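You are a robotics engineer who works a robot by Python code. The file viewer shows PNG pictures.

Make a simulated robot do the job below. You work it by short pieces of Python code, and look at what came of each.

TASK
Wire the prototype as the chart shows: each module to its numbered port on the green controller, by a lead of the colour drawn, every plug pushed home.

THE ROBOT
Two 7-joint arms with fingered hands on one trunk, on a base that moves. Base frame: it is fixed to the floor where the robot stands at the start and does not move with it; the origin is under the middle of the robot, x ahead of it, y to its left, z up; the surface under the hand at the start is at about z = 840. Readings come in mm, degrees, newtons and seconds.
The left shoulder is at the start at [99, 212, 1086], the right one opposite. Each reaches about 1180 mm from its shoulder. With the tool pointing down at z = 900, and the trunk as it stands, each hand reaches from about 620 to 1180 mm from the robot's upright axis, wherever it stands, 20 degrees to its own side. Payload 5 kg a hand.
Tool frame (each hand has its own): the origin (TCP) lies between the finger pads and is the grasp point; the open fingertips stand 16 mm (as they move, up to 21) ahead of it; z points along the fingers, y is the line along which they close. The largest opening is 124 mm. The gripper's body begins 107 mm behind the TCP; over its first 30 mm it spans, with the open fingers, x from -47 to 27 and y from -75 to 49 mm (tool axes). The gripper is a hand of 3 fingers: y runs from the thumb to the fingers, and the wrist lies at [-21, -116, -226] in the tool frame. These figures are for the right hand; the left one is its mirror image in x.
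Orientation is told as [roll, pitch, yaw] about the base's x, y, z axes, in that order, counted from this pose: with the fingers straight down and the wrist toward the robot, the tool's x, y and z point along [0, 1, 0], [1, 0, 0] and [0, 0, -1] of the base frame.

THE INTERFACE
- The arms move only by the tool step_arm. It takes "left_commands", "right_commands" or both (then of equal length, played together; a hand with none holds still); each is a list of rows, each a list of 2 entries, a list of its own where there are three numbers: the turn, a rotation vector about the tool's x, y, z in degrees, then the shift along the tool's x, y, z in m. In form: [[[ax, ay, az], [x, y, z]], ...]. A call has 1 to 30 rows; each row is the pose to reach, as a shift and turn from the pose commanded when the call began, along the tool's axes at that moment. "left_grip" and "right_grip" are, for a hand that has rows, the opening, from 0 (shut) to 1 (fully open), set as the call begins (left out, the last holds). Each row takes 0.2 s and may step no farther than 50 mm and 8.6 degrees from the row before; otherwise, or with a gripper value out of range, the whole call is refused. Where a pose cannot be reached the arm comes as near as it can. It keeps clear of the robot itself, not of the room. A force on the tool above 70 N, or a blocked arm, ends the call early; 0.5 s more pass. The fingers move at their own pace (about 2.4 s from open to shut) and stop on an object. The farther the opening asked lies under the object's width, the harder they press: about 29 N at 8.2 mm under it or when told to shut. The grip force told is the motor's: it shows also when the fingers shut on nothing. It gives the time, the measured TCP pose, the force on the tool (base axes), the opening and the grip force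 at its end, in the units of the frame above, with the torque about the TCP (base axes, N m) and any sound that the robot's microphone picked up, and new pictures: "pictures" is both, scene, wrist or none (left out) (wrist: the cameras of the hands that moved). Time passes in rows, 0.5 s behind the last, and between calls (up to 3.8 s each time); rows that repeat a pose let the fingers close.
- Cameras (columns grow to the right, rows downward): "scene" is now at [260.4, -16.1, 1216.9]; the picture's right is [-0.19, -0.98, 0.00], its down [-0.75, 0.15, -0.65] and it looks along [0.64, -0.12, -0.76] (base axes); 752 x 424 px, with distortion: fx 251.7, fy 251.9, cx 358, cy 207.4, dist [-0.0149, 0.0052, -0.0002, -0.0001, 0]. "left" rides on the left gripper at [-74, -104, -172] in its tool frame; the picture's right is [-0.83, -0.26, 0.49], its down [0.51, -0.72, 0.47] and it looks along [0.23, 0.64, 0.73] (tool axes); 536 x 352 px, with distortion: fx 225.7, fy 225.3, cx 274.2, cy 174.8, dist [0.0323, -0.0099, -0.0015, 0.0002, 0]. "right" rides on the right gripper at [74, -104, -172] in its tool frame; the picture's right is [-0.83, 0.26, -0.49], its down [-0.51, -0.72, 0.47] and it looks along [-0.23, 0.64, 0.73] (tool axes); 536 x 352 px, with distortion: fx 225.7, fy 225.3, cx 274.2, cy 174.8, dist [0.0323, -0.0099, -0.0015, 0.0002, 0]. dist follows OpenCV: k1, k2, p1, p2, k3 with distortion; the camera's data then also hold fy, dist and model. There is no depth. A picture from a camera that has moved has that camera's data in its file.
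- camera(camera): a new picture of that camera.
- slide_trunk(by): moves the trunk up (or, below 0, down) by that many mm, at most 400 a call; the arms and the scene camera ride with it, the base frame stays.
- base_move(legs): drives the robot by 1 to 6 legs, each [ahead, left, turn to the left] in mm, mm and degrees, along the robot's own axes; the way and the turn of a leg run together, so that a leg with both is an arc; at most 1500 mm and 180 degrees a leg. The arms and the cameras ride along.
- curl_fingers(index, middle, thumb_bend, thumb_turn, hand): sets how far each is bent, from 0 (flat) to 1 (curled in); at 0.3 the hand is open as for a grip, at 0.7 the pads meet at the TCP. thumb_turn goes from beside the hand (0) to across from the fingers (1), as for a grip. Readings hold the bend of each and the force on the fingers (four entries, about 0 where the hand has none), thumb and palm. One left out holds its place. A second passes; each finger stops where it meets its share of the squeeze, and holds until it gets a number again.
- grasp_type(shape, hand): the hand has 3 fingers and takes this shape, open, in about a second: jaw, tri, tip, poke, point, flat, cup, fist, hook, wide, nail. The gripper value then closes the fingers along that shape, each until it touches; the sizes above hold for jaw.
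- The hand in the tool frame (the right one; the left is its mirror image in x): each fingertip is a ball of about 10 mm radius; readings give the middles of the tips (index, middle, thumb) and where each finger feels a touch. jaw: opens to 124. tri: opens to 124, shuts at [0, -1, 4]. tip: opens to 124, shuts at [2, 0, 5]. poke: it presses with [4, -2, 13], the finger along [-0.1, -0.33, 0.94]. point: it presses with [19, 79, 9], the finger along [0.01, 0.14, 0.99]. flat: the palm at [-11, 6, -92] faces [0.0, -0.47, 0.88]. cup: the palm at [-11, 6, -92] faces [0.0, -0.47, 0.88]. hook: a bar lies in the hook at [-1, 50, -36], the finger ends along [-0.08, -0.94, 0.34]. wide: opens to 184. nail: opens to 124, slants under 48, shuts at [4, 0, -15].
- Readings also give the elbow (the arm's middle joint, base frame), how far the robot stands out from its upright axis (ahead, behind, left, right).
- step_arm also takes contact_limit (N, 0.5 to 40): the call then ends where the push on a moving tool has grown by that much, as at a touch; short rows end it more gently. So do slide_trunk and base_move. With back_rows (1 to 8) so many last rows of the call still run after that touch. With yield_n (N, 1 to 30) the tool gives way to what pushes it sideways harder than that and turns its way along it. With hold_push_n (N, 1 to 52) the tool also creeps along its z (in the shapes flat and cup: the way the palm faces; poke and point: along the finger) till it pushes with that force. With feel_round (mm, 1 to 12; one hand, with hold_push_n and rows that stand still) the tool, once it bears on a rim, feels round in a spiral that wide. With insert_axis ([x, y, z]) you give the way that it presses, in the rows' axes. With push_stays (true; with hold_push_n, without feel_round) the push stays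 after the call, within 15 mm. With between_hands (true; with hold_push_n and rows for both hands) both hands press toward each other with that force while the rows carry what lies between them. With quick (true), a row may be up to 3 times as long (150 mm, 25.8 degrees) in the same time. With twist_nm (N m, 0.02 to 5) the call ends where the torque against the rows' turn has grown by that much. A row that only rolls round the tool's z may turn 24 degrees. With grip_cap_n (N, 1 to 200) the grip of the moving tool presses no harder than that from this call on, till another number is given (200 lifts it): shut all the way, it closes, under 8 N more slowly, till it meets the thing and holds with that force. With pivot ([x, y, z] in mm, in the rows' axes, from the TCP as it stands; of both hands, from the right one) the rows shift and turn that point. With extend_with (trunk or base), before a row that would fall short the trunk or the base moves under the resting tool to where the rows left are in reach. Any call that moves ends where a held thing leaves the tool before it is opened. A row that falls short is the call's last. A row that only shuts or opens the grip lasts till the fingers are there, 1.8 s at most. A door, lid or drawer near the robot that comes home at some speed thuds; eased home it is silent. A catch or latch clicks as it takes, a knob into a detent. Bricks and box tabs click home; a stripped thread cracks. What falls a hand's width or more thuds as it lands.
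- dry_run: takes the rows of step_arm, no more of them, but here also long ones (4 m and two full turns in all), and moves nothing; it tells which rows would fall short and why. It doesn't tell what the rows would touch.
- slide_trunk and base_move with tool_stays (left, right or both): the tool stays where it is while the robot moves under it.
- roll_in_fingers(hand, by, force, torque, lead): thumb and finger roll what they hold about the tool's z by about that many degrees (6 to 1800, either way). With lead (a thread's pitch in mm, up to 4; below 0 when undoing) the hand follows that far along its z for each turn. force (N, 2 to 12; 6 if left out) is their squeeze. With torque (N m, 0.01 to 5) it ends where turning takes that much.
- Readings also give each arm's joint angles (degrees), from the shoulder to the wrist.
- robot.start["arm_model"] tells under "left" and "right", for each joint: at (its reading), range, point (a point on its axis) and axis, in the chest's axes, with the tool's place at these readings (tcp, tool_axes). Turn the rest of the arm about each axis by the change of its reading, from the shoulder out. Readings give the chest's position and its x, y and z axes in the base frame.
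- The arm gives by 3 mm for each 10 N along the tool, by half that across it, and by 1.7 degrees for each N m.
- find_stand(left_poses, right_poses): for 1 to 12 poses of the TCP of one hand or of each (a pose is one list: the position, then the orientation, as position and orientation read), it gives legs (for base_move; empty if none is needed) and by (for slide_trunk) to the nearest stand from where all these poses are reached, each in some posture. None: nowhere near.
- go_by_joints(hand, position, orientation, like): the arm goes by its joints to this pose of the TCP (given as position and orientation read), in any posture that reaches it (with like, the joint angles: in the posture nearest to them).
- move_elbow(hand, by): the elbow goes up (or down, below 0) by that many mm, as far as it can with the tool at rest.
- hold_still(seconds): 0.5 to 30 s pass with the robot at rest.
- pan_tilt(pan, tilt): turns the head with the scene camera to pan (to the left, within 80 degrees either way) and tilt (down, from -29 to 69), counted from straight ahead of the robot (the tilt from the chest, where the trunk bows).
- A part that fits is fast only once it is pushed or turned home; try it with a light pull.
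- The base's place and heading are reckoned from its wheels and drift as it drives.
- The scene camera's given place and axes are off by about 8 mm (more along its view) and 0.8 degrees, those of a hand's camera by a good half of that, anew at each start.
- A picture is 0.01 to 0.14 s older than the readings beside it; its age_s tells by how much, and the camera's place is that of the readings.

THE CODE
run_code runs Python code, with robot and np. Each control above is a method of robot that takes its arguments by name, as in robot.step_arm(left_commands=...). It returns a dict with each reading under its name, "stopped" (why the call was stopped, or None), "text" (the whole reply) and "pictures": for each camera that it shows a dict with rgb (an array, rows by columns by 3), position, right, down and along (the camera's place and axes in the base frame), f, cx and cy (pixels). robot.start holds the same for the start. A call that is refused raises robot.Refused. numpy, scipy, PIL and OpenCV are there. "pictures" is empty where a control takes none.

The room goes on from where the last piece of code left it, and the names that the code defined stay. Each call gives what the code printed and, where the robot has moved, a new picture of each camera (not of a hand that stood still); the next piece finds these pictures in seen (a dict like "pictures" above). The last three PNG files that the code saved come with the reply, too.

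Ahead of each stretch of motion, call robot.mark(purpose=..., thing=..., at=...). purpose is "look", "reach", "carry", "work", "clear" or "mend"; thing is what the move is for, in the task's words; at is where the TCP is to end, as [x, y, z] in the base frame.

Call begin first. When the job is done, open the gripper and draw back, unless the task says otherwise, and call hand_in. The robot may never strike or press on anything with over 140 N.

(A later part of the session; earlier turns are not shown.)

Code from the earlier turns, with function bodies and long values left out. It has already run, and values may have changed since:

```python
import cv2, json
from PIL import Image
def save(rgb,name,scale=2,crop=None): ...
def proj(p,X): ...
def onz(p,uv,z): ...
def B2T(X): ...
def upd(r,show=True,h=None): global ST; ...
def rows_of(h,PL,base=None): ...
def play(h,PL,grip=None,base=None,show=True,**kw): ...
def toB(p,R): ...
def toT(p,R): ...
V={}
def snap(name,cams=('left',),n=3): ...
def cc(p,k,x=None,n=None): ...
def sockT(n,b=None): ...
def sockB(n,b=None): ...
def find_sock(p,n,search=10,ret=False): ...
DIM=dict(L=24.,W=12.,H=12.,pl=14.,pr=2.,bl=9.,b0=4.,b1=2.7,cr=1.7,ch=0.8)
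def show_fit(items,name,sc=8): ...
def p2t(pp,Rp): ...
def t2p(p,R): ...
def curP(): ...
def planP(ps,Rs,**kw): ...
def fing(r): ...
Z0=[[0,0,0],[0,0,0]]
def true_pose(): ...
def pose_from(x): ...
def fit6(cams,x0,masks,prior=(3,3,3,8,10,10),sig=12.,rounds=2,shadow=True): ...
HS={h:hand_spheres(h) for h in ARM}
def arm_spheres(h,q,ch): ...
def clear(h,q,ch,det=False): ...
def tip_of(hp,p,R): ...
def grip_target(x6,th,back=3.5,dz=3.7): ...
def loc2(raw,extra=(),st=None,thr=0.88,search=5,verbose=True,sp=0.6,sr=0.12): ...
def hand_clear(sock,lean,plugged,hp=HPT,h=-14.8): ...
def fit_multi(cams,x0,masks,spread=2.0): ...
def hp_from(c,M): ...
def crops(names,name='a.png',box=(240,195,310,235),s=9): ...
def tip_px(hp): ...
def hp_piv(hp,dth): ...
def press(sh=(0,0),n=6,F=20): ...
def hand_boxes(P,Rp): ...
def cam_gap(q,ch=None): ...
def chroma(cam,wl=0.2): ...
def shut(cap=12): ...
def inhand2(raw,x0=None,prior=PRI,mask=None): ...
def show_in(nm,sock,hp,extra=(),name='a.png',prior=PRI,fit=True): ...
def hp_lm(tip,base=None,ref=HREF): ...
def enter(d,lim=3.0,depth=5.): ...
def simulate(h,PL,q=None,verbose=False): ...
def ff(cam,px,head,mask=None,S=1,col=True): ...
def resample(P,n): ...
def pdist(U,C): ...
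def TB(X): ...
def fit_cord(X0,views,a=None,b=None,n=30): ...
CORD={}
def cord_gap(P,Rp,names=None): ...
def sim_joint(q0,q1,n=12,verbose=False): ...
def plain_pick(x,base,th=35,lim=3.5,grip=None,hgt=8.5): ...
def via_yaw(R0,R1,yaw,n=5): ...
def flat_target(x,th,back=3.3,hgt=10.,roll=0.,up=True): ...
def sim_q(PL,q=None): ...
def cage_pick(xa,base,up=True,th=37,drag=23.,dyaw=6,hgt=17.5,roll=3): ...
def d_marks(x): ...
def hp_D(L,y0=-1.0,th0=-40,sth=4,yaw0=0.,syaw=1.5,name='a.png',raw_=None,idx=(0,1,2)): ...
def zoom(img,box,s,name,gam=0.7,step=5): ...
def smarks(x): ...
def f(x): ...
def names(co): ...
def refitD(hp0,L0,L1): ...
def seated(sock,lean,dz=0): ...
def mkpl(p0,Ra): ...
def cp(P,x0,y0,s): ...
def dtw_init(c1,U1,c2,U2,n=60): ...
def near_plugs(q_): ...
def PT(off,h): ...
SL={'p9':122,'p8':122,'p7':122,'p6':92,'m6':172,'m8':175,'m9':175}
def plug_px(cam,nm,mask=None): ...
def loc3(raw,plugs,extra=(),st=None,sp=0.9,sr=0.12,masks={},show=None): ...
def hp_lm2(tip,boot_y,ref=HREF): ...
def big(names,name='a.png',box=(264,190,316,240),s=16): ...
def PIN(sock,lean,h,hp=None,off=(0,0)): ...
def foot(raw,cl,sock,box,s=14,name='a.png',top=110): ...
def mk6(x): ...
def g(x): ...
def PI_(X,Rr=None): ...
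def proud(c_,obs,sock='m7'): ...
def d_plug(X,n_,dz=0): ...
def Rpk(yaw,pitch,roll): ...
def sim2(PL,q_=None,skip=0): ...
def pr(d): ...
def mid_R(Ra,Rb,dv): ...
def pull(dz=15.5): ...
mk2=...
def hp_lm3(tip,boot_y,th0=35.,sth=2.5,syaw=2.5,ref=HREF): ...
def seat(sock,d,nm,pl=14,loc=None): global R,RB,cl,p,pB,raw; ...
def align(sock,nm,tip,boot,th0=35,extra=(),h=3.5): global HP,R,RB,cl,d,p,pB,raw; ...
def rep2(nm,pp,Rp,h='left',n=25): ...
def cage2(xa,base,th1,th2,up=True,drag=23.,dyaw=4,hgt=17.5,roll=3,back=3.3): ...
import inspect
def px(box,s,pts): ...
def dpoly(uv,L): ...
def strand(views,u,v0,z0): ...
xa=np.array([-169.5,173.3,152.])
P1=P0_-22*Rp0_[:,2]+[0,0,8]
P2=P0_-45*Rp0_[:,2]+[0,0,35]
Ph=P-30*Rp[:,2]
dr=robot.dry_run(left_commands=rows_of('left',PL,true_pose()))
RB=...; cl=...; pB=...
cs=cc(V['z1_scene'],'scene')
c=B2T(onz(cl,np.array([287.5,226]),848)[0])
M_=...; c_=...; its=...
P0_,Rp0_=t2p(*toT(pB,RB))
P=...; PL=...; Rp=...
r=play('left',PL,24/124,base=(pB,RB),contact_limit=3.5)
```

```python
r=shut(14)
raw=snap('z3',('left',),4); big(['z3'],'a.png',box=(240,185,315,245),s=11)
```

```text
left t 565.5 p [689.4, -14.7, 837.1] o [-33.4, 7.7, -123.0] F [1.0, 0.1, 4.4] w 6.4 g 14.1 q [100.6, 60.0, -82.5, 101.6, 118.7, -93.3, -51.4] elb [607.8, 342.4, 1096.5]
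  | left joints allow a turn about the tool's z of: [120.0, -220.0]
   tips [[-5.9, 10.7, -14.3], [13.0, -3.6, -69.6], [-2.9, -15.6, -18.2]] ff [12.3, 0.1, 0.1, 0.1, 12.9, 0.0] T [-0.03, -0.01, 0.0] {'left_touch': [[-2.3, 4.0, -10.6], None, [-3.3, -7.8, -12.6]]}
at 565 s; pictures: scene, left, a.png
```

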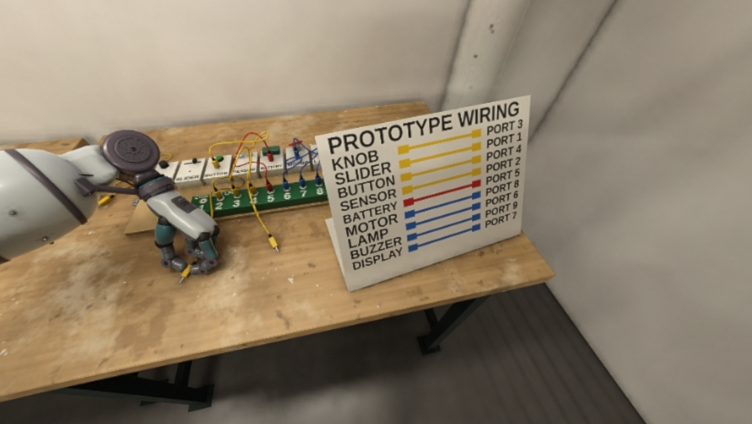

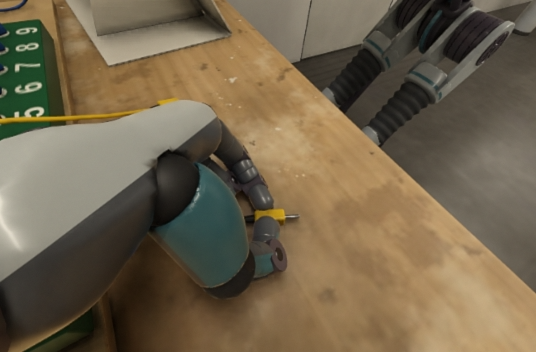

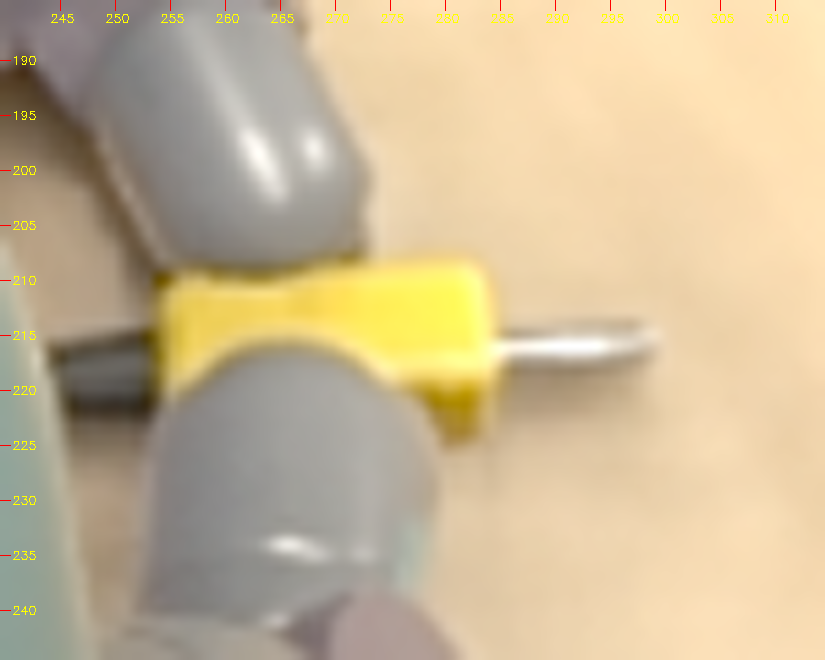

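```python
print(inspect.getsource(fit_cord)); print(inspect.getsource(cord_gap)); print(type(CORD), list(CORD.keys()) if isinstance(CORD,dict) else len(CORD))
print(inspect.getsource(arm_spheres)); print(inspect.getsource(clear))
snap('z4',('scene','right'),6)
save(V['z4_scene']['rgb'],'b.png',12,(205,120,290,205))
save(V['z4_right']['rgb'],'c.png',12,(60,145,150,210))
```

```text
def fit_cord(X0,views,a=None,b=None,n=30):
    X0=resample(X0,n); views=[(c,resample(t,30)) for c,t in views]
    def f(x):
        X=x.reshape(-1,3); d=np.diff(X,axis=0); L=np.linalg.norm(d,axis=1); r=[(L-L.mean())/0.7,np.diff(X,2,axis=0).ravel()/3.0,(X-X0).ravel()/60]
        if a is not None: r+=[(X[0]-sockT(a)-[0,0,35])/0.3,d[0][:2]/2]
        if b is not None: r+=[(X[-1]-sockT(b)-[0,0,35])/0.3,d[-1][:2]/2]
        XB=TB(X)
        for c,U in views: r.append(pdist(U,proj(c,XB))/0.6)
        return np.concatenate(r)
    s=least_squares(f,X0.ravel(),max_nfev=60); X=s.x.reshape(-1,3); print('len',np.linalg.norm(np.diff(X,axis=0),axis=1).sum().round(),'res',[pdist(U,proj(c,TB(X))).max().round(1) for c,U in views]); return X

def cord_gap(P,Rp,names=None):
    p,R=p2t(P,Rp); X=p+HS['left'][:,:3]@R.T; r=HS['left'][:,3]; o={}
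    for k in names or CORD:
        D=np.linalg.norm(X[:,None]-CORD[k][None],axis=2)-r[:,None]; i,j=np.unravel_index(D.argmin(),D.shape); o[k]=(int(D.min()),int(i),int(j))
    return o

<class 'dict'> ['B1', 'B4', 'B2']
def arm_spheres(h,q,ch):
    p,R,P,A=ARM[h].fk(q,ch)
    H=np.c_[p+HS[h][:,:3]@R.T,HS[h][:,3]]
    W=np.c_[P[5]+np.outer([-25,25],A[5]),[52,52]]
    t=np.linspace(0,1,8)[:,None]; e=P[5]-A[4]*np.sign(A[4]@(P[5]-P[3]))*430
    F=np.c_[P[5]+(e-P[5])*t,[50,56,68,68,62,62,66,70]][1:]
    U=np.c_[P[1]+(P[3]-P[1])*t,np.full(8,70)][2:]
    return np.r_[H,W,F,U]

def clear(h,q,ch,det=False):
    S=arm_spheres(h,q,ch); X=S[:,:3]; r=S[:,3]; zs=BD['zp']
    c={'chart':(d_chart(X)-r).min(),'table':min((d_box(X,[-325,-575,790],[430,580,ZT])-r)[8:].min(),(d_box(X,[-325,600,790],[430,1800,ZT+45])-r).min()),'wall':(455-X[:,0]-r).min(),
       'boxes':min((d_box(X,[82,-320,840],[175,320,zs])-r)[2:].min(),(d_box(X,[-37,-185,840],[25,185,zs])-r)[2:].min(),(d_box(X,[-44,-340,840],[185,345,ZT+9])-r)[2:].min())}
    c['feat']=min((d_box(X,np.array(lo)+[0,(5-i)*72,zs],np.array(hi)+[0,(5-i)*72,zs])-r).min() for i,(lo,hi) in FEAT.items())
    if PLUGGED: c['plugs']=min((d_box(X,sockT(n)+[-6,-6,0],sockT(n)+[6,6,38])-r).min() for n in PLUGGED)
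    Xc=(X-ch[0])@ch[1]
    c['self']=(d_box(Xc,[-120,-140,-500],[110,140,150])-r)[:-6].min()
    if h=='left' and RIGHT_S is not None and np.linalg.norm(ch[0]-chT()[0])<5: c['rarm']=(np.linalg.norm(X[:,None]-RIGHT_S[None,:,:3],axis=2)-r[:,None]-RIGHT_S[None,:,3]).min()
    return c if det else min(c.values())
at 565 s; pictures: b.png, c.png
```

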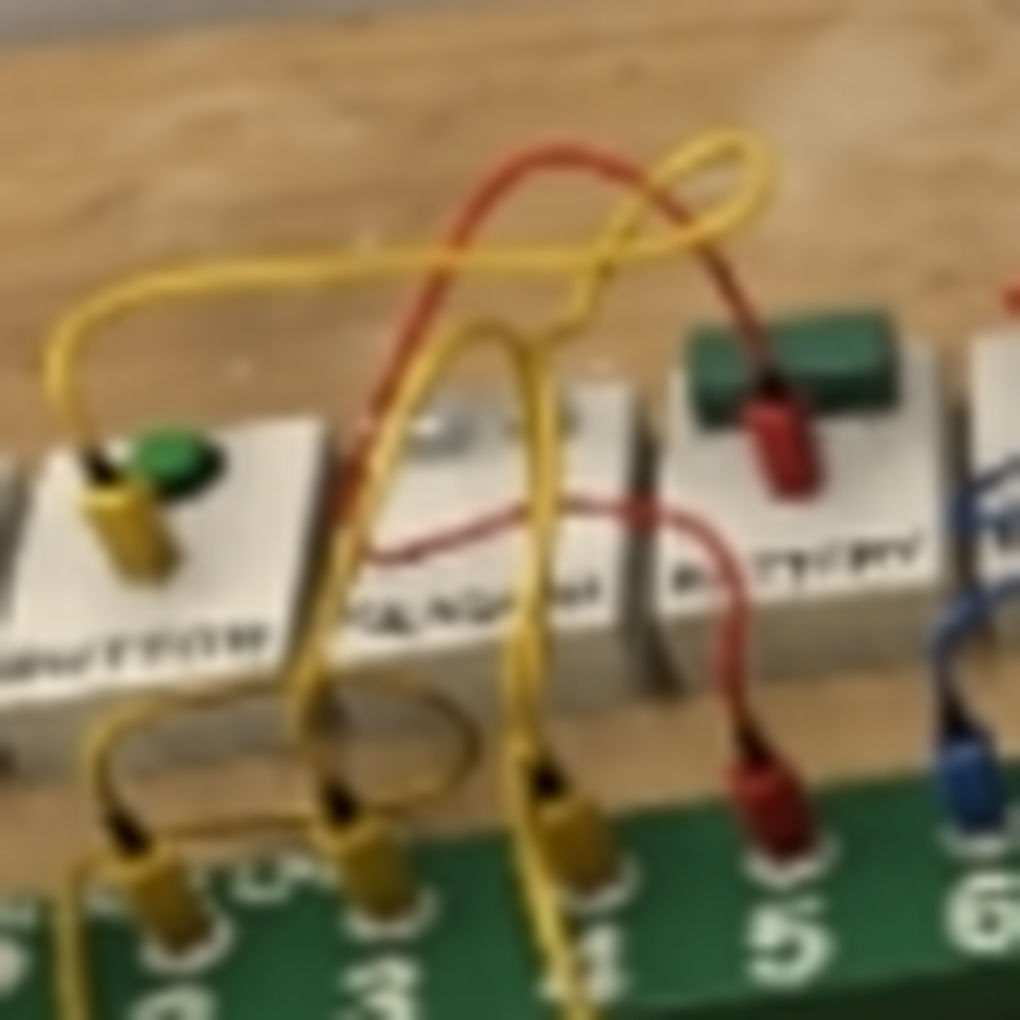

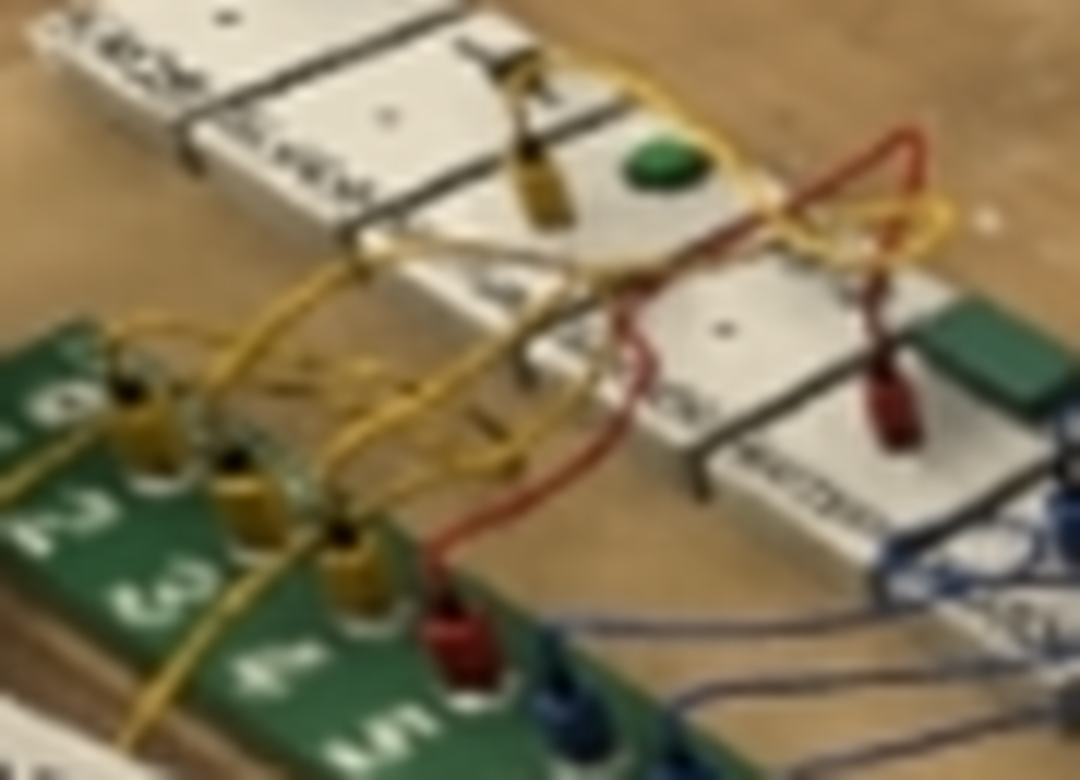

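```python
cs=cc(V['z4_scene'],'scene'); cr_=cc(V['z4_right'],'right')
_,_,clx=loc2(V['x8_left'],st=V['x8_st'])
S_=lambda p:px((205,120),12,p); R_=lambda p:px((60,145),12,p); L_=lambda p:px((290,170),5,p)
red_s=S_([(745,735),(735,680),(735,610),(715,550),(670,520),(600,505),(530,512),(450,538),(390,558),(355,545),(348,510),(375,420),(415,320),(455,245),(500,180),(560,152),(630,175),(685,220),(730,290),(765,365)])
red_r=R_([(440,600),(432,555),(480,520),(560,480),(620,430),(648,370),(622,320),(650,285),(720,240),(800,190),(870,150),(910,132),(918,170),(895,230),(875,290),(880,350)])
red_l1=L_([(370,235),(320,228),(292,260),(290,350),(305,440),(335,520),(380,600),(450,690),(510,770),(555,840),(570,905)]); red_l2=L_([(185,905),(155,810),(150,710),(165,640),(195,605),(250,605)])
y4_s=S_([(540,760),(530,700),(535,620),(548,520),(545,420),(540,350),(575,320),(595,265),(630,205),(680,160),(735,140),(765,170),(745,215),(690,240),(600,258),(450,260),(300,268),(170,285),(90,315),(55,370),(70,430),(90,460)])
y4_r=R_([(335,520),(330,460),(380,420),(450,380),(530,335),(620,290),(720,255),(790,230),(850,212),(920,208),(948,215),(925,245),(870,262),(810,250),(765,210),(715,150),(660,95),(590,60),(530,60),(512,90),(528,145)])
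y4_l=L_([(445,275),(380,270),(320,295),(260,355),(215,425),(197,490),(203,580),(195,650)])
y3_s=S_([(335,790),(305,730),(315,660),(345,560),(385,450),(425,370),(480,325),(520,345),(540,420),(545,520),(525,630),(515,720),(520,830),(545,930),(580,1010)])
y3_r=R_([(228,450),(208,400),(240,350),(300,300),(360,262),(420,245),(500,255),(580,272),(625,290),(610,350),(560,420),(500,455),(420,485),(340,525),(270,580),(190,660),(125,745)])
y3_l=L_([(550,340),(470,320),(350,308),(230,302),(170,320),(143,370),(165,430),(215,500),(280,535),(350,540),(420,515),(462,460),(470,370),(482,290),(510,200),(565,110)])
C={}
C['red']=fit_cord(np.array([[0,0,914],[10,0,940],[50,15,930],[85,55,900],[100,95,890],[130,95,920],[150,65,965],[140,20,965],[120,0,914.]]),[(cs,red_s),(cr_,red_r),(clx,red_l1),(clx,red_l2)],'p5','m5',n=36)
C['y4']=fit_cord(np.array([[0,40,914],[10,38,945],[60,35,960],[110,30,960],[140,10,970],[125,-10,985],[110,20,985],[125,70,965],[130,130,955],[120,144,914.]]),[(cs,y4_s),(cr_,y4_r),(clx,y4_l)],'p4','m3',n=36)
C['y3']=fit_cord(np.array([[0,80,914],[5,78,950],[25,60,985],[60,45,985],[75,45,950],[55,48,915],[0,50,905],[-50,35,885],[-80,25,865.]]),[(cs,y3_s),(cr_,y3_r),(clx,y3_l)],'p3',None,n=30)
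for k in C: print(k,C[k][::2].round().astype(int).tolist())
```

```text
n [ 0.33  0.34 -0.07  0.    0.1  -0.  ] {'p1': [0.1, -0.2], 'm4': [-0.1, 0.2]}
len 415.0 res [np.float64(2.5), np.float64(1.5), np.float64(0.7), np.float64(0.7)]
len 422.0 res [np.float64(2.2), np.float64(1.8), np.float64(0.4)]
len 334.0 res [np.float64(0.7), np.float64(1.2), np.float64(0.8)]
red [[0, 0, 914], [9, -2, 933], [32, 2, 930], [53, 12, 925], [70, 28, 920], [83, 47, 912], [92, 67, 902], [101, 86, 891], [118, 100, 884], [139, 95, 893], [154, 83, 907], [164, 69, 925], [161, 66, 948], [143, 58, 959], [146, 39, 955], [152, 22, 946], [133, 8, 943], [120, 1, 926]]
y4 [[0, 40, 914], [7, 36, 936], [27, 30, 948], [51, 28, 955], [75, 28, 956], [98, 29, 949], [122, 28, 944], [136, 9, 944], [139, -7, 958], [119, -18, 963], [105, -3, 968], [110, 19, 961], [117, 39, 951], [126, 62, 947], [130, 86, 946], [129, 110, 948], [122, 132, 946], [119, 144, 926]]
y3 [[0, 80, 914], [2, 76, 936], [9, 65, 955], [17, 52, 973], [31, 40, 985], [51, 33, 978], [68, 33, 962], [77, 37, 942], [73, 43, 920], [57, 48, 905], [35, 49, 903], [12, 47, 906], [-11, 44, 906], [-33, 40, 901], [-53, 35, 892]]
at 565 s; pictures: none, as the robot has not moved
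```

```python
HP=hp_lm3(np.array([299.3,215.3]),218.5,34)
for k in C: CORD[k]=resample(C[k],80)
print(HS['left'].round().astype(int).tolist())
for lean in (135,145,155,165,175,185,195):
    Pe,Re=PIN('m4',lean,-14.5,HP)
    d2=sim2(planP([Pe+[0,0,1],Pe],[Re,Re],step=10),[90,55,-65,85,140,-50,-130]); print(lean,end=' '); pr(d2); print('     ',near_plugs(d2['q']),cord_gap(Pe,Re,['red','y4','y3']))
```

```text
lm3 [-0.3 -0.4  0.4 -1.3 -1.8] [ -5.5  -3.9 -11.7  35.4  -8.6  -3. ]
[[-5, 13, -14, 10], [-3, -15, -17, 10], [-6, 34, -21, 11], [-2, -40, -25, 14], [-7, 50, -43, 12], [-1, -50, -65, 17], [13, 30, -45, 12], [13, -2, -48, 12], [-8, 45, -75, 14], [0, -38, -95, 22], [5, 30, -105, 27], [5, -10, -122, 32], [12, -50, -145, 36], [21, -80, -180, 42], [-74, -104, -176, 22], [-45, -92, -178, 14], [-15, -82, -175, 22]]
135 {'n': 2, 'q': [93.0, 49.0, -65.0, 77.0, 139.0, -70.0, -143.0], 'ez': 1038, 'err': 0.0, 'mm': 24, 'jump': 20, 'cam': 99, 'table': 52, 'boxes': 4, 'feat': 0, 'plugs': -11}
      [('m3', -11, 5, [130, 137, 919, 17])] {'red': (-4, 2, 25), 'y4': (-7, 9, 75), 'y3': (1, 4, 46)}
145 {'n': 2, 'q': [91.0, 53.0, -65.0, 84.0, 138.0, -57.0, -137.0], 'ez': 1041, 'err': 0.0, 'mm': 26, 'jump': 7, 'cam': 99, 'table': 52, 'boxes': 4, 'feat': 5, 'plugs': -14}
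      [('m3', -14, 5, [119, 137, 919, 17])] {'red': (-1, 3, 40), 'y4': (-10, 5, 78), 'y3': (-7, 4, 45)}
155 {'n': 2, 'q': [90.0, 56.0, -67.0, 91.0, 135.0, -44.0, -130.0], 'ez': 1048, 'err': 0.0, 'mm': 29, 'jump': 5, 'cam': 99, 'table': 52, 'boxes': 4, 'feat': 11, 'plugs': -10}
      [('m3', -10, 5, [108, 136, 919, 17])] {'red': (-7, 4, 20), 'y4': (-2, 5, 78), 'y3': (-7, 4, 44)}
165 {'n': 2, 'q': [92.0, 59.0, -71.0, 97.0, 129.0, -31.0, -120.0], 'ez': 1061, 'err': 0.0, 'mm': 35, 'jump': 18, 'cam': 99, 'table': 52, 'boxes': 4, 'feat': 17, 'plugs': 0}
      [('m5', 24, 2, [101, 40, 903, 11]), ('m3', 0, 5, [97, 133, 919, 17])] {'red': (-6, 4, 20), 'y4': (8, 5, 78), 'y3': (0, 4, 43)}
175 {'n': 2, 'q': [100.0, 61.0, -83.0, 103.0, 116.0, -17.0, -102.0], 'ez': 1094, 'err': 0.0, 'mm': 41, 'jump': 33, 'cam': 99, 'table': 52, 'boxes': 4, 'feat': 20, 'plugs': 12}
      [('m5', 20, 2, [107, 37, 903, 11]), ('m3', 12, 5, [87, 128, 919, 17])] {'red': (3, 4, 20), 'y4': (3, 10, 13), 'y3': (1, 8, 40)}
185 {'n': 2, 'q': [139.0, 53.0, -136.0, 107.0, 120.0, 12.0, -85.0], 'ez': 1256, 'err': 0.0, 'mm': 11, 'jump': 70, 'cam': 99, 'table': 52, 'boxes': 4, 'feat': 20, 'plugs': 11}
      [('m5', 11, 4, [95, 21, 917, 12]), ('m3', 15, 3, [110, 109, 897, 14]), ('p3', 22, 11, [36, 86, 963, 32]), ('p2', 24, 12, [20, 128, 976, 36])] {'red': (-1, 8, 17), 'y4': (-9, 10, 14), 'y3': (-6, 10, 31)}
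195 {'n': 2, 'q': [145.0, 47.0, -145.0, 111.0, 146.0, 25.0, -101.0], 'ez': 1296, 'err': 0.0, 'mm': 2, 'jump': 79, 'cam': 99, 'table': 52, 'boxes': 4, 'feat': 17, 'plugs': 2}
      [('m5', 2, 4, [105, 17, 917, 12]), ('m3', 19, 3, [104, 107, 897, 14]), ('p3', 22, 11, [35, 71, 963, 32]), ('p2', 23, 12, [11, 110, 976, 36])] {'red': (3, 8, 17), 'y4': (-20, 10, 15), 'y3': (-16, 10, 32)}
at 565 s; pictures: none, as the robot has not moved
```

```python
print(SL)
P0_,Rp0_=curP()
for LEAN in (172,175):
  Pf,Rf=PIN('m4',LEAN,18,HP)
  for dv in ([0,0,0],[0,0,-15],[0,0,15]):
    ps=[P0_,P0_+[10,-3,90],np.array([-130,150,1130]),np.array([-10,105,1150]),Pf+[-35,5,130],Pf+[-19,0,45],Pf+[-17,0,4],Pf]
    PL=planP(ps[:6],[Rp0_,Rp0_,mid_R(Rp0_,Rf,dv),Rf,Rf],ts=[0,0.08,0.42,0.8,1],e1=False)+planP([ps[5],Pf+[-18,0,12],Pf+[-14,0,2],Pf],[Rf,Rf],step=14,e0=False)
    d_=sim2(PL,skip=3); print(LEAN,dv,end=' '); pr(d_)
  Pe,Re=PIN('m4',LEAN,-14.5,HP); d2=sim2(planP([Pf,Pe],[Rf,Re],step=10),d_['q']); pr(d2); print(near_plugs(d2['q']))
for x in PL[-12:]:
    P_,R__=t2p(*toT(*x)); print(P_.round(),cord_gap(P_,R__,['red','y4','y3']))
```

```text
{'p9': 122, 'p8': 122, 'p7': 122, 'p6': 92, 'm6': 172, 'm8': 175, 'm9': 175, 'm7': 179, 'p5': 125, 'm5': 165, 'p4': 125, 'm3': 165, 'p3': 125, 'p2': 125}
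172 [0, 0, 0] {'n': 23, 'q': [89.0, 59.0, -64.0, 102.0, 109.0, -28.0, -98.0], 'ez': 1054, 'err': 0.0, 'mm': 18, 'jump': 8, 'cam': 65, 'table': 85, 'boxes': 36, 'feat': 35, 'plugs': 16}
172 [0, 0, -15] {'n': 23, 'q': [88.0, 59.0, -63.0, 102.0, 109.0, -28.0, -98.0], 'ez': 1051, 'err': 0.0, 'mm': 18, 'jump': 9, 'cam': 55, 'table': 85, 'boxes': 36, 'feat': 35, 'plugs': 16}
172 [0, 0, 15] {'n': 23, 'q': [89.0, 59.0, -65.0, 102.0, 110.0, -28.0, -99.0], 'ez': 1056, 'err': 0.0, 'mm': 18, 'jump': 9, 'cam': 71, 'table': 85, 'boxes': 36, 'feat': 35, 'plugs': 16}
{'n': 5, 'q': [86.0, 59.0, -65.0, 101.0, 111.0, -26.0, -102.0], 'ez': 1041, 'err': 0.0, 'mm': 41, 'jump': 1, 'cam': 99, 'table': 52, 'boxes': 4, 'feat': 19, 'plugs': 8}
[('m5', 21, 2, [105, 38, 903, 11]), ('m3', 8, 5, [90, 130, 919, 17])]
175 [0, 0, 0] {'n': 23, 'q': [90.0, 60.0, -66.0, 104.0, 103.0, -25.0, -91.0], 'ez': 1061, 'err': 0.0, 'mm': 18, 'jump': 9, 'cam': 65, 'table': 85, 'boxes': 36, 'feat': 36, 'plugs': 16}
175 [0, 0, -15] {'n': 23, 'q': [90.0, 60.0, -66.0, 104.0, 103.0, -25.0, -90.0], 'ez': 1058, 'err': 0.0, 'mm': 18, 'jump': 9, 'cam': 56, 'table': 85, 'boxes': 36, 'feat': 36, 'plugs': 16}
175 [0, 0, 15] {'n': 23, 'q': [91.0, 60.0, -67.0, 104.0, 103.0, -24.0, -91.0], 'ez': 1063, 'err': 0.0, 'mm': 18, 'jump': 8, 'cam': 72, 'table': 85, 'boxes': 36, 'feat': 36, 'plugs': 16}
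{'n': 5, 'q': [88.0, 59.0, -67.0, 103.0, 105.0, -23.0, -95.0], 'ez': 1048, 'err': 0.0, 'mm': 40, 'jump': 1, 'cam': 99, 'table': 52, 'boxes': 4, 'feat': 20, 'plugs': 12}
[('m5', 20, 2, [107, 37, 903, 11]), ('m3', 12, 5, [87, 128, 919, 17])]
[ -13.  107. 1136.] {'red': (213, 2, 5), 'y4': (190, 0, 11), 'y3': (155, 0, 21)}
[  12.   98. 1124.] {'red': (197, 2, 5), 'y4': (171, 0, 13), 'y3': (136, 0, 22)}
[  35.   91. 1105.] {'red': (173, 0, 59), 'y4': (148, 0, 15), 'y3': (115, 0, 22)}
[  56.   84. 1081.] {'red': (140, 0, 59), 'y4': (120, 0, 16), 'y3': (92, 2, 22)}
[  75.   78. 1047.] {'red': (101, 0, 60), 'y4': (87, 2, 16), 'y3': (64, 2, 24)}
[  89.   73. 1011.] {'red': (65, 0, 61), 'y4': (52, 2, 18), 'y3': (37, 2, 27)}
[ 98.  70. 973.] {'red': (34, 0, 61), 'y4': (17, 2, 19), 'y3': (11, 4, 28)}
[ 99.  70. 959.] {'red': (31, 0, 61), 'y4': (5, 2, 20), 'y3': (0, 8, 24)}
[100.  70. 946.] {'red': (27, 2, 20), 'y4': (-2, 2, 21), 'y3': (-11, 8, 25)}
[104.  70. 933.] {'red': (17, 2, 20), 'y4': (-8, 4, 18), 'y3': (-6, 10, 21)}
[113.  70. 929.] {'red': (20, 4, 18), 'y4': (-7, 4, 20), 'y3': (-6, 8, 30)}
[117.  70. 928.] {'red': (22, 4, 18), 'y4': (-7, 4, 21), 'y3': (-8, 8, 31)}
at 565 s; pictures: none, as the robot has not moved
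```

```python
LEAN=174
Pf,Rf=PIN('m4',LEAN,18,HP)
ps=[P0_,P0_+[10,-3,90],np.array([-130,150,1130]),np.array([-10,105,1160]),Pf+[-32,5,160],Pf+[-21,1,72]]
PL=planP(ps,[Rp0_,Rp0_,mid_R(Rp0_,Rf,[0,0,12]),Rf,Rf],ts=[0,0.08,0.45,0.85,1])
pr(sim2(PL,skip=3))
dr=robot.dry_run(left_commands=rows_of('left',PL,true_pose())); print(dr['text'][:200])
if dr['text'].startswith('every row'):
    robot.mark(purpose='carry',thing="port 2's yellow lead to SENSOR",at=[float(v) for v in toB(*p2t(Pf,Rf))[0]])
    r=play('left',PL,base=true_pose()); fing(r)
    raw=snap('z5',('left','scene','right'),4)
    save(raw['rgb'],'a.png',4,(200,110,440,330))
    save(V['z5_scene']['rgb'],'b.png',6,(150,80,310,240))
    save(V['z5_right']['rgb'],'c.png',7,(30,100,170,230))
```

```text
{'n': 18, 'q': [95.0, 63.0, -65.0, 109.0, 102.0, -29.0, -84.0], 'ez': 1092, 'err': 0.0, 'mm': 18, 'jump': 8, 'cam': 70, 'boxes': 108, 'feat': 108, 'plugs': 76}
every row is in reach
left fingertips at the last pose, as now bent (base frame): [[907.0, -202.0, 998.0], [887.0, -167.0, 1043.0], [919.0, -178.0, 998.0]]
left t 569.6 p [926.5, -200.7, 994.6] o [54.5, -8.6, -116.8] F [0.2, 0.3, 0.4] w 5.8 g 14.1 q [94.1, 62.8, -64.4, 108.3, 102.5, -29.2, -85.2] elb [589.5, 365.7, 1094.9]
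  | left joints allow a turn about the tool's z of: [210.0, -20.0]
   tips [[-6.3, 10.9, -13.8], [13.1, -3.2, -71.3], [-2.9, -15.6, -18.2]] ff [10.9, 0.0, 0.1, 0.0, 11.0, 0.0] T [0.01, 0.01, 0.02] {'left_touch': [[-2.5, 4.5, -11.9], None, [-2.8, -8.3, -13.2]]}
at 570 s; pictures: scene, left, a.png, b.png, c.png
```

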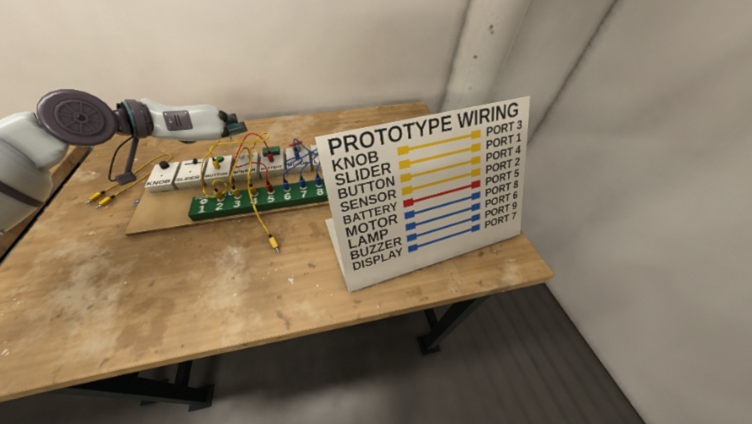

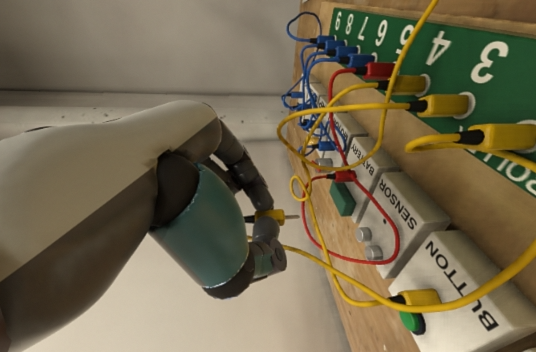

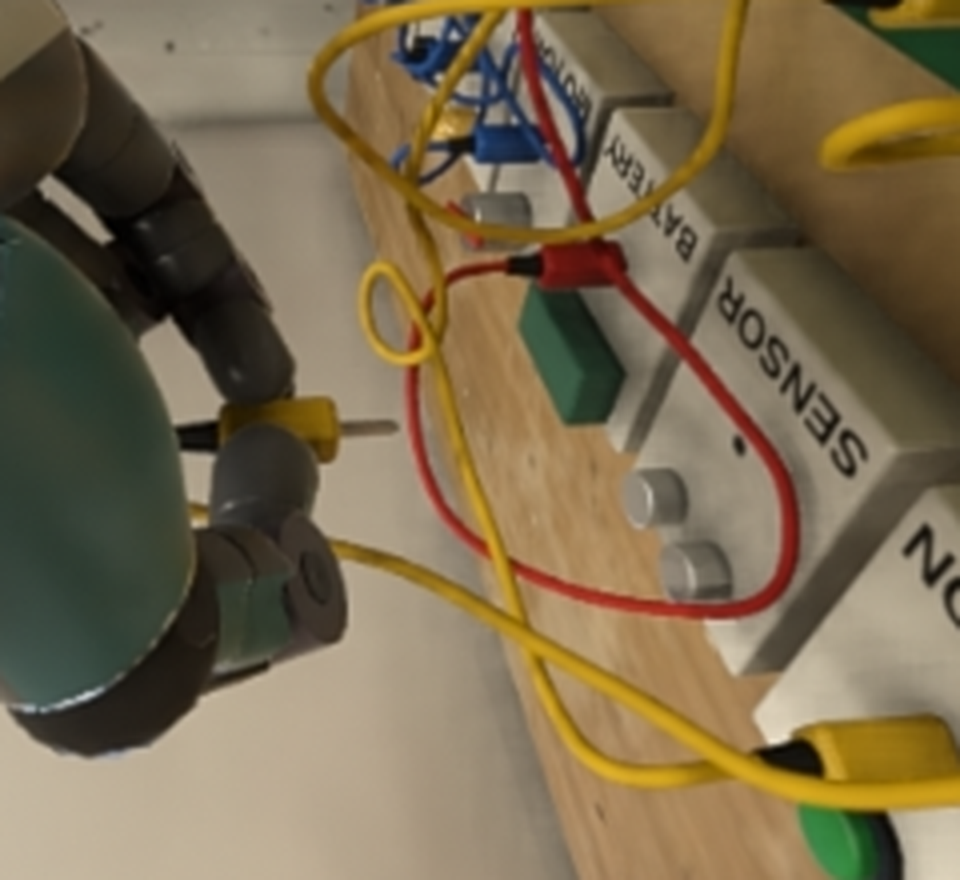

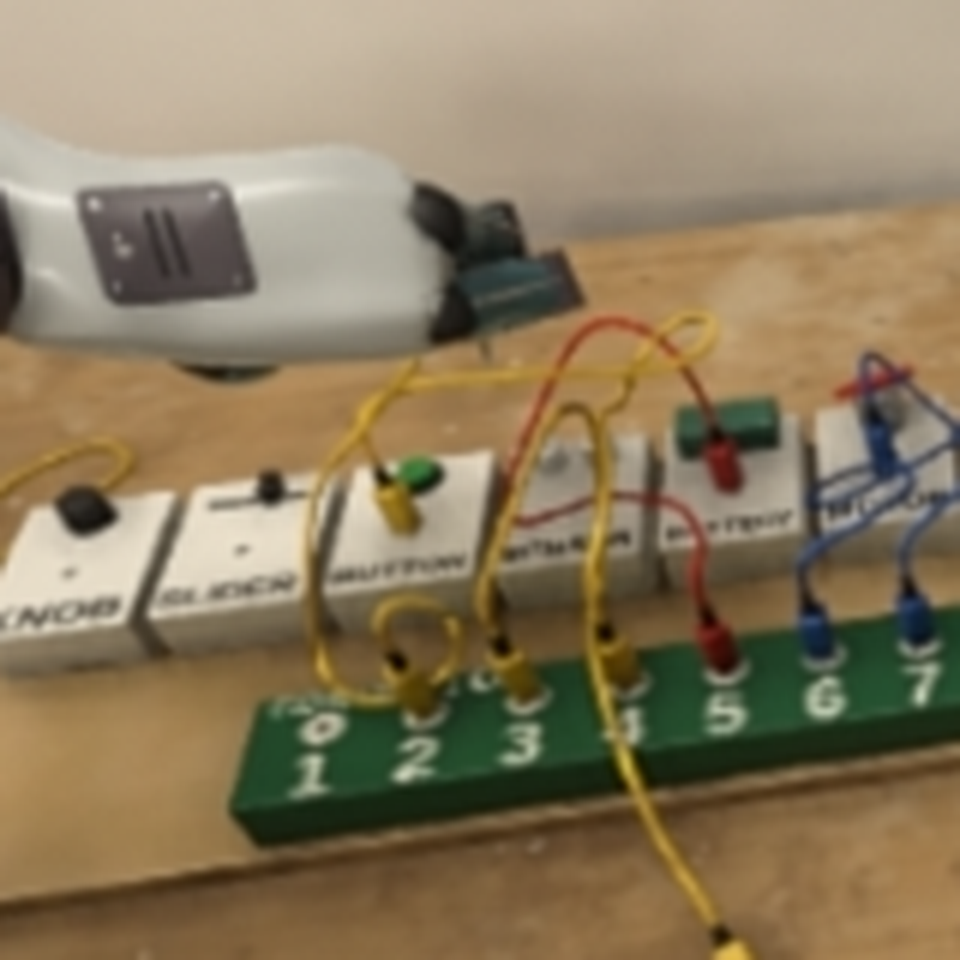

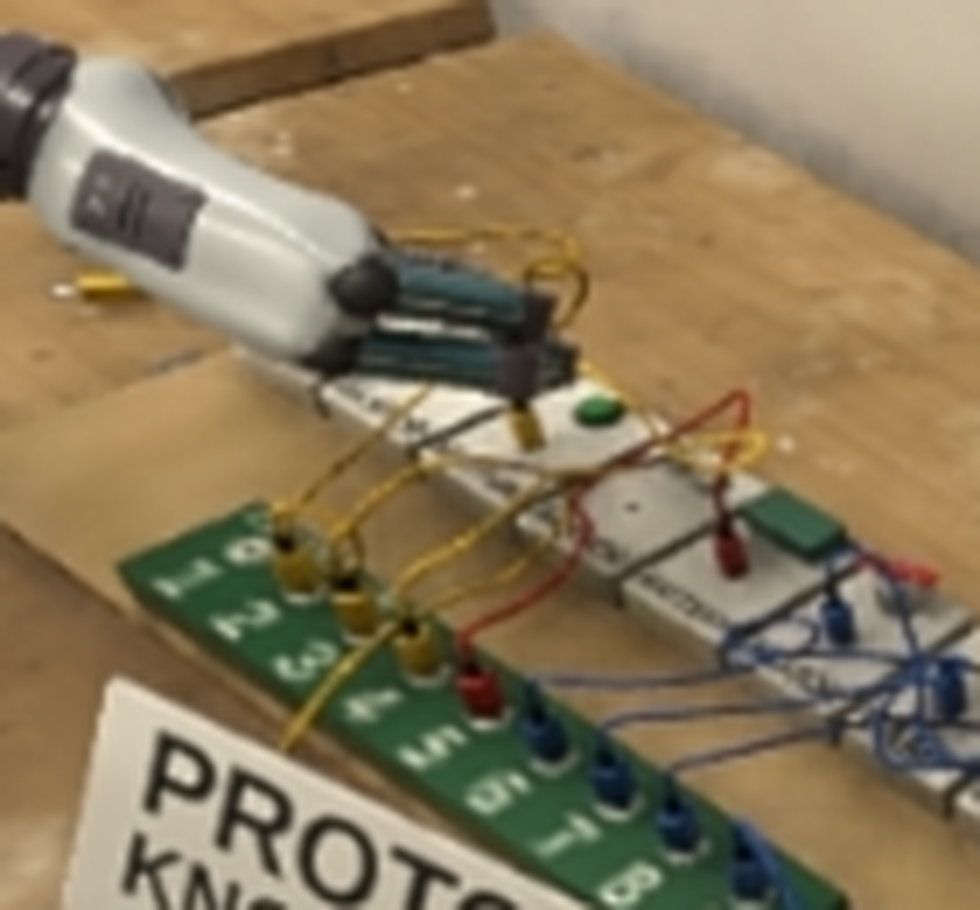

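```python
big(['z5'],'a.png',box=(240,195,315,240),s=13)
pB,RB,cl=loc2(raw); print(t2p(*toT(pB,RB))[0])
im=V['z5_left']['rgb'].copy(); im=cv2.resize(im,None,fx=2.5,fy=2.5,interpolation=cv2.INTER_CUBIC)
for k,col in (('red',(0,255,255)),('y4',(0,0,255)),('y3',(255,0,255))):
    cv2.polylines(im,[((proj(cl,TB(CORD[k]))+.5)*2.5-.5).round().astype(np.int32)],False,col,1,cv2.LINE_AA)
Image.fromarray(im).save('b.png')
```

```text
no sockets
[ 97.24862607  71.36454822 999.78567674]
at 570 s; pictures: a.png, b.png
```

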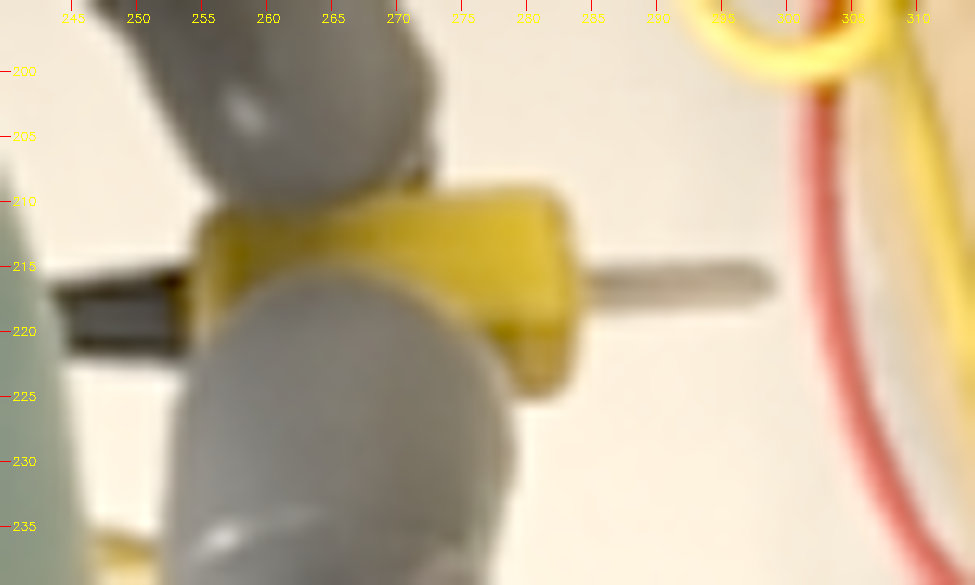

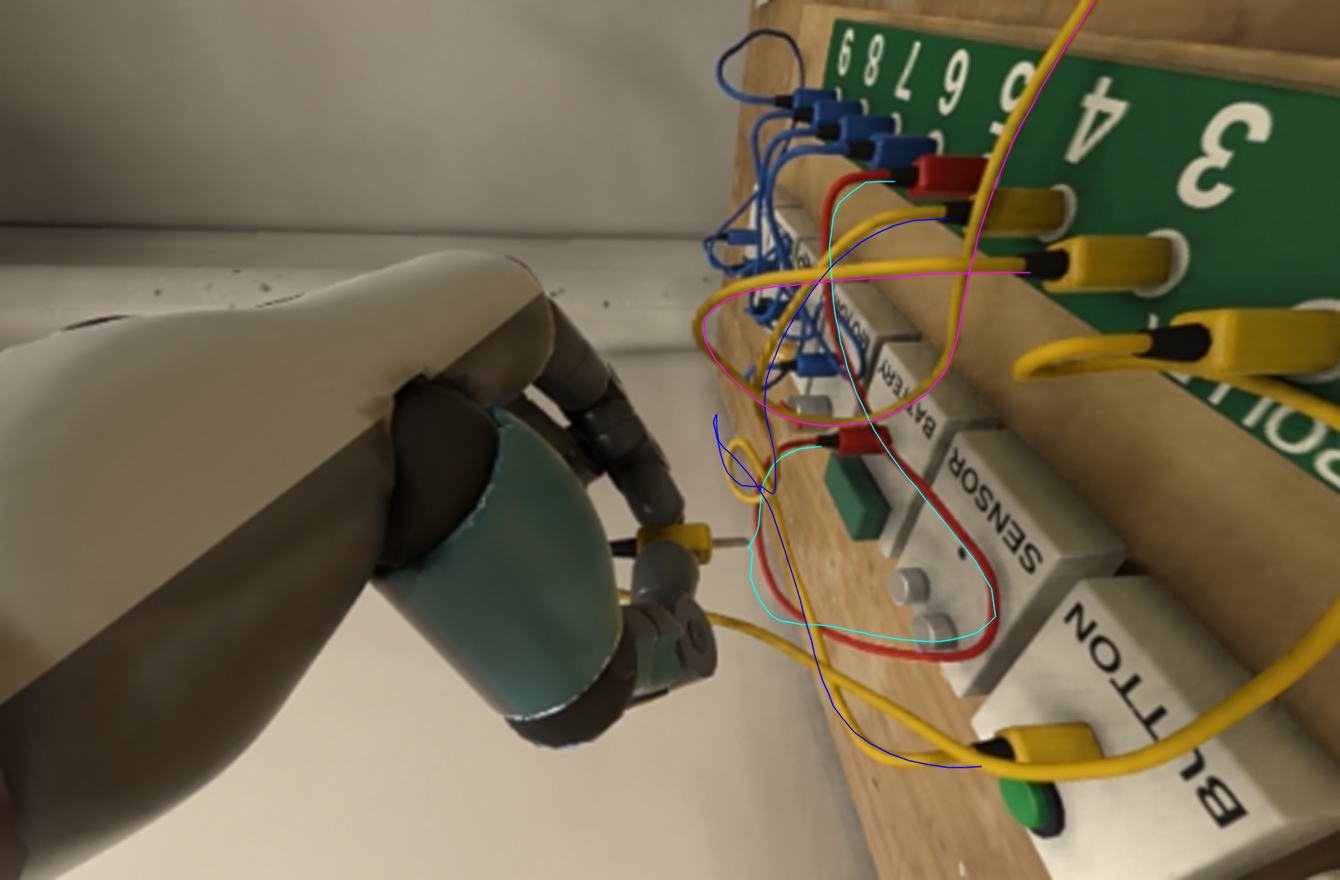

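```python
HP=hp_lm3(np.array([299.2,216.3]),219.2,35,sth=4)
print(find_sock(cl,'m4',6))
pB,RB,cl=loc2(raw,extra=[('m4',np.array([384.5,220.2]))]); P0_,Rp0_=t2p(*toT(pB,RB))
Pf,Rf=PIN('m4',LEAN,17,HP)
PL=planP([P0_,Pf+[-19,0,40],Pf+[-18,0,10],Pf+[-13,0,1],Pf],[Rp0_,Rf,Rf],ts=[0,0.5,1],step=16)
pr(sim2(PL)); print([t2p(*toT(*x))[0].round().tolist() for x in PL])
r=play('left',PL,base=(pB,RB)); fing(r)
raw=snap('z6',('left','scene','right'),4)
save(raw['rgb'],'a.png',6,(220,150,370,290))
save(V['z6_right']['rgb'],'c.png',9,(60,130,170,220))
```

```text
lm3 [-0.2 -0.6  2.4 -1.9 -0.9] [ -5.3  -4.5 -11.5  37.4  -7.8  -3. ]
(array([392.39709139, 223.40898965]), np.float32(0.43566355), array([-8.17126266,  6.80885867]))
n [ 0.28  1.62 -0.35 -0.22  0.07  0.07] {'m4': [-0.1, -0.3]}
{'n': 7, 'q': [90.0, 59.0, -66.0, 103.0, 104.0, -28.0, -92.0], 'ez': 1062, 'err': 0.0, 'mm': 36, 'jump': 1, 'cam': 99, 'table': 92, 'boxes': 36, 'feat': 35, 'plugs': 16}
[[99.0, 72.0, 992.0], [98.0, 71.0, 977.0], [98.0, 70.0, 962.0], [99.0, 70.0, 947.0], [102.0, 70.0, 932.0], [112.0, 70.0, 928.0], [117.0, 70.0, 927.0]]
left t 571.5 p [941.5, -210.0, 920.0] o [52.6, -8.1, -116.7] F [-1.0, 0.1, 1.2] w 5.8 g 13.9 q [90.2, 59.5, -65.8, 103.5, 103.7, -27.7, -90.7] elb [596.6, 345.5, 1062.3]
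  | left joints allow a turn about the tool's z of: [210.0, -20.0]
   tips [[-6.3, 10.9, -13.8], [13.1, -3.2, -71.3], [-2.9, -15.6, -18.2]] ff [11.0, 0.0, 0.0, 0.0, 10.9, 0.0] T [-0.02, 0.01, -0.02] {'left_touch': [[-3.1, 4.2, -11.5], None, [-3.3, -8.5, -13.0]]}
at 572 s; pictures: scene, left, a.png, c.png
```

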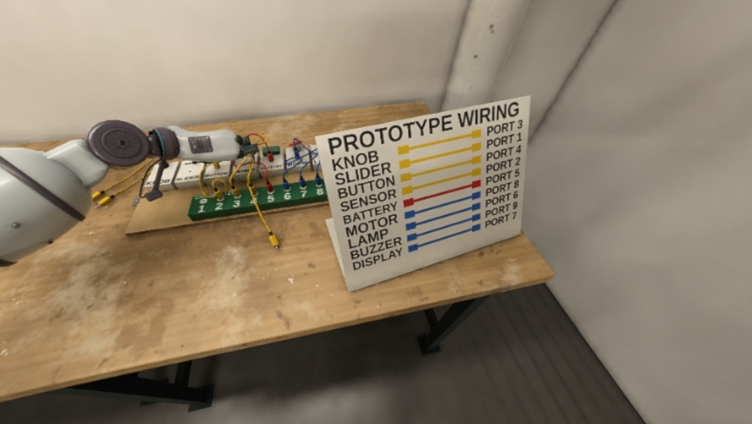

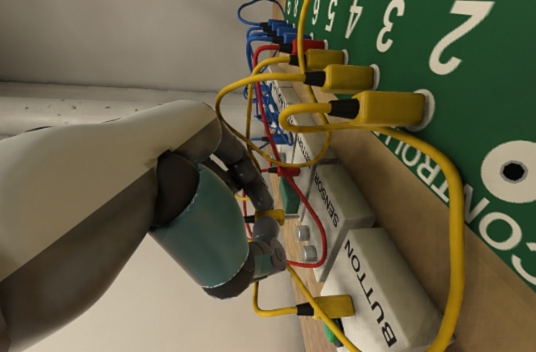

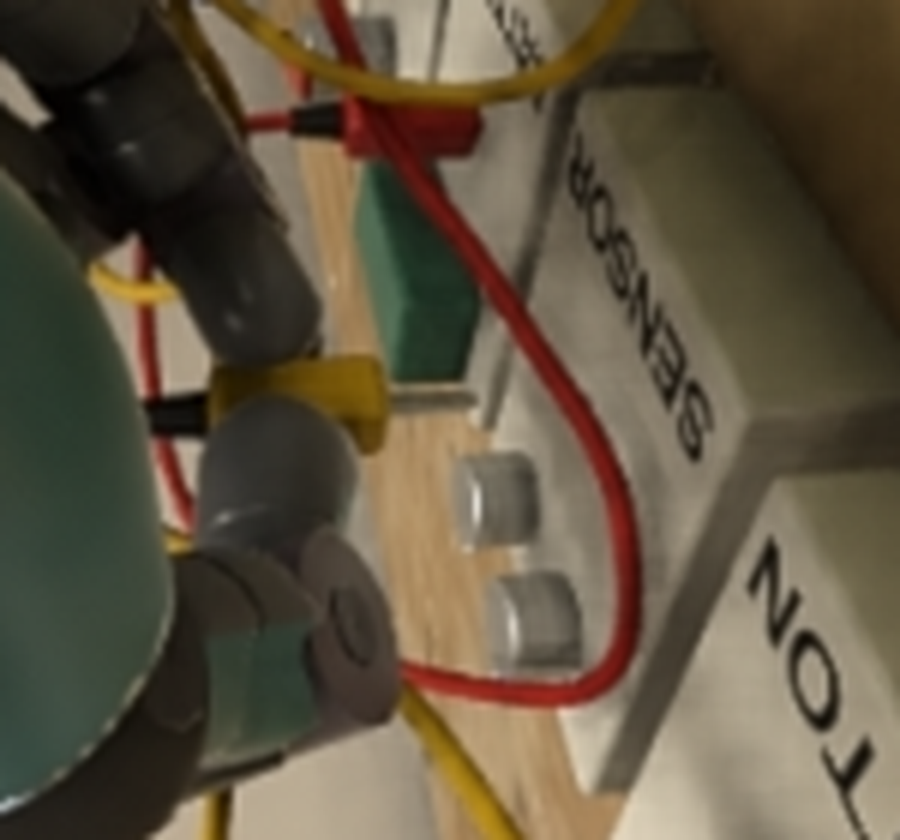

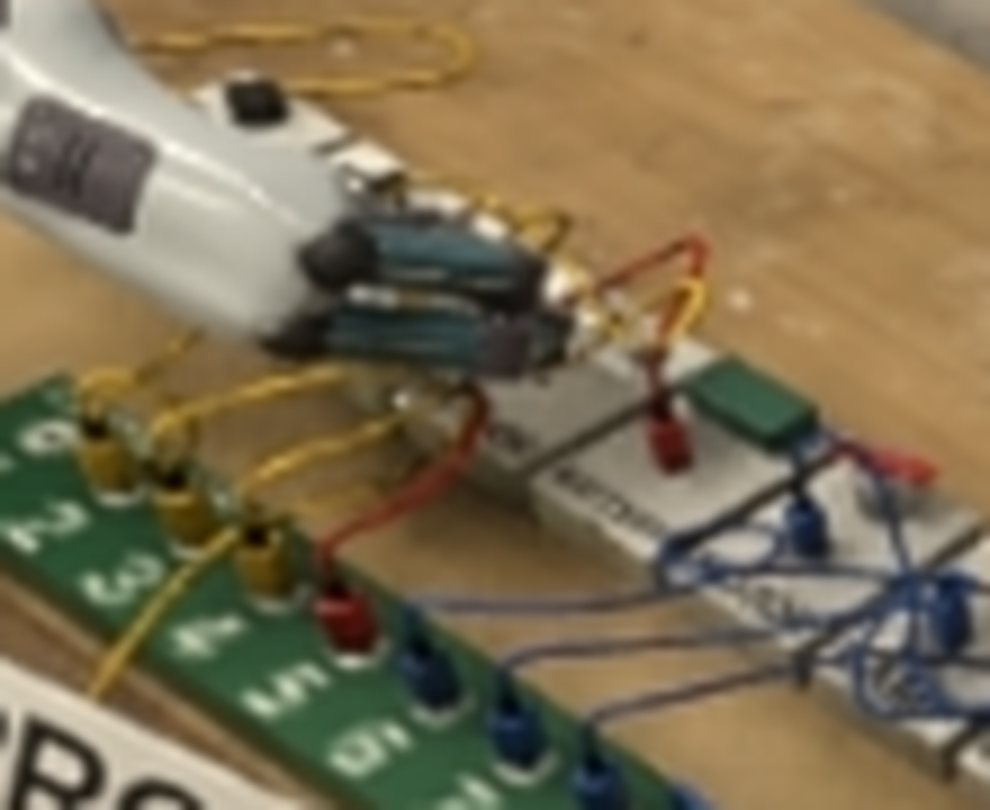

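```python
pB,RB,cl=loc2(raw); p,R=toT(pB,RB)
print(find_sock(cl,'p1',8), proj(cl,[sockB('p1'),sockB('m4')]))
print((tip_of(HP,p,R)-sockT('m4')).round(1))
big(['z6'],'a.png',box=(275,198,335,238),s=17)
Image.fromarray(zoom(raw,(480,140,536,205),10,None)).save('b.png')
```

```text
no sockets
None [[511.34059818 174.74504898]
 [316.90637159 219.53716297]]
[-2.9 -2.3 16.2]
at 572 s; pictures: a.png, b.png
```

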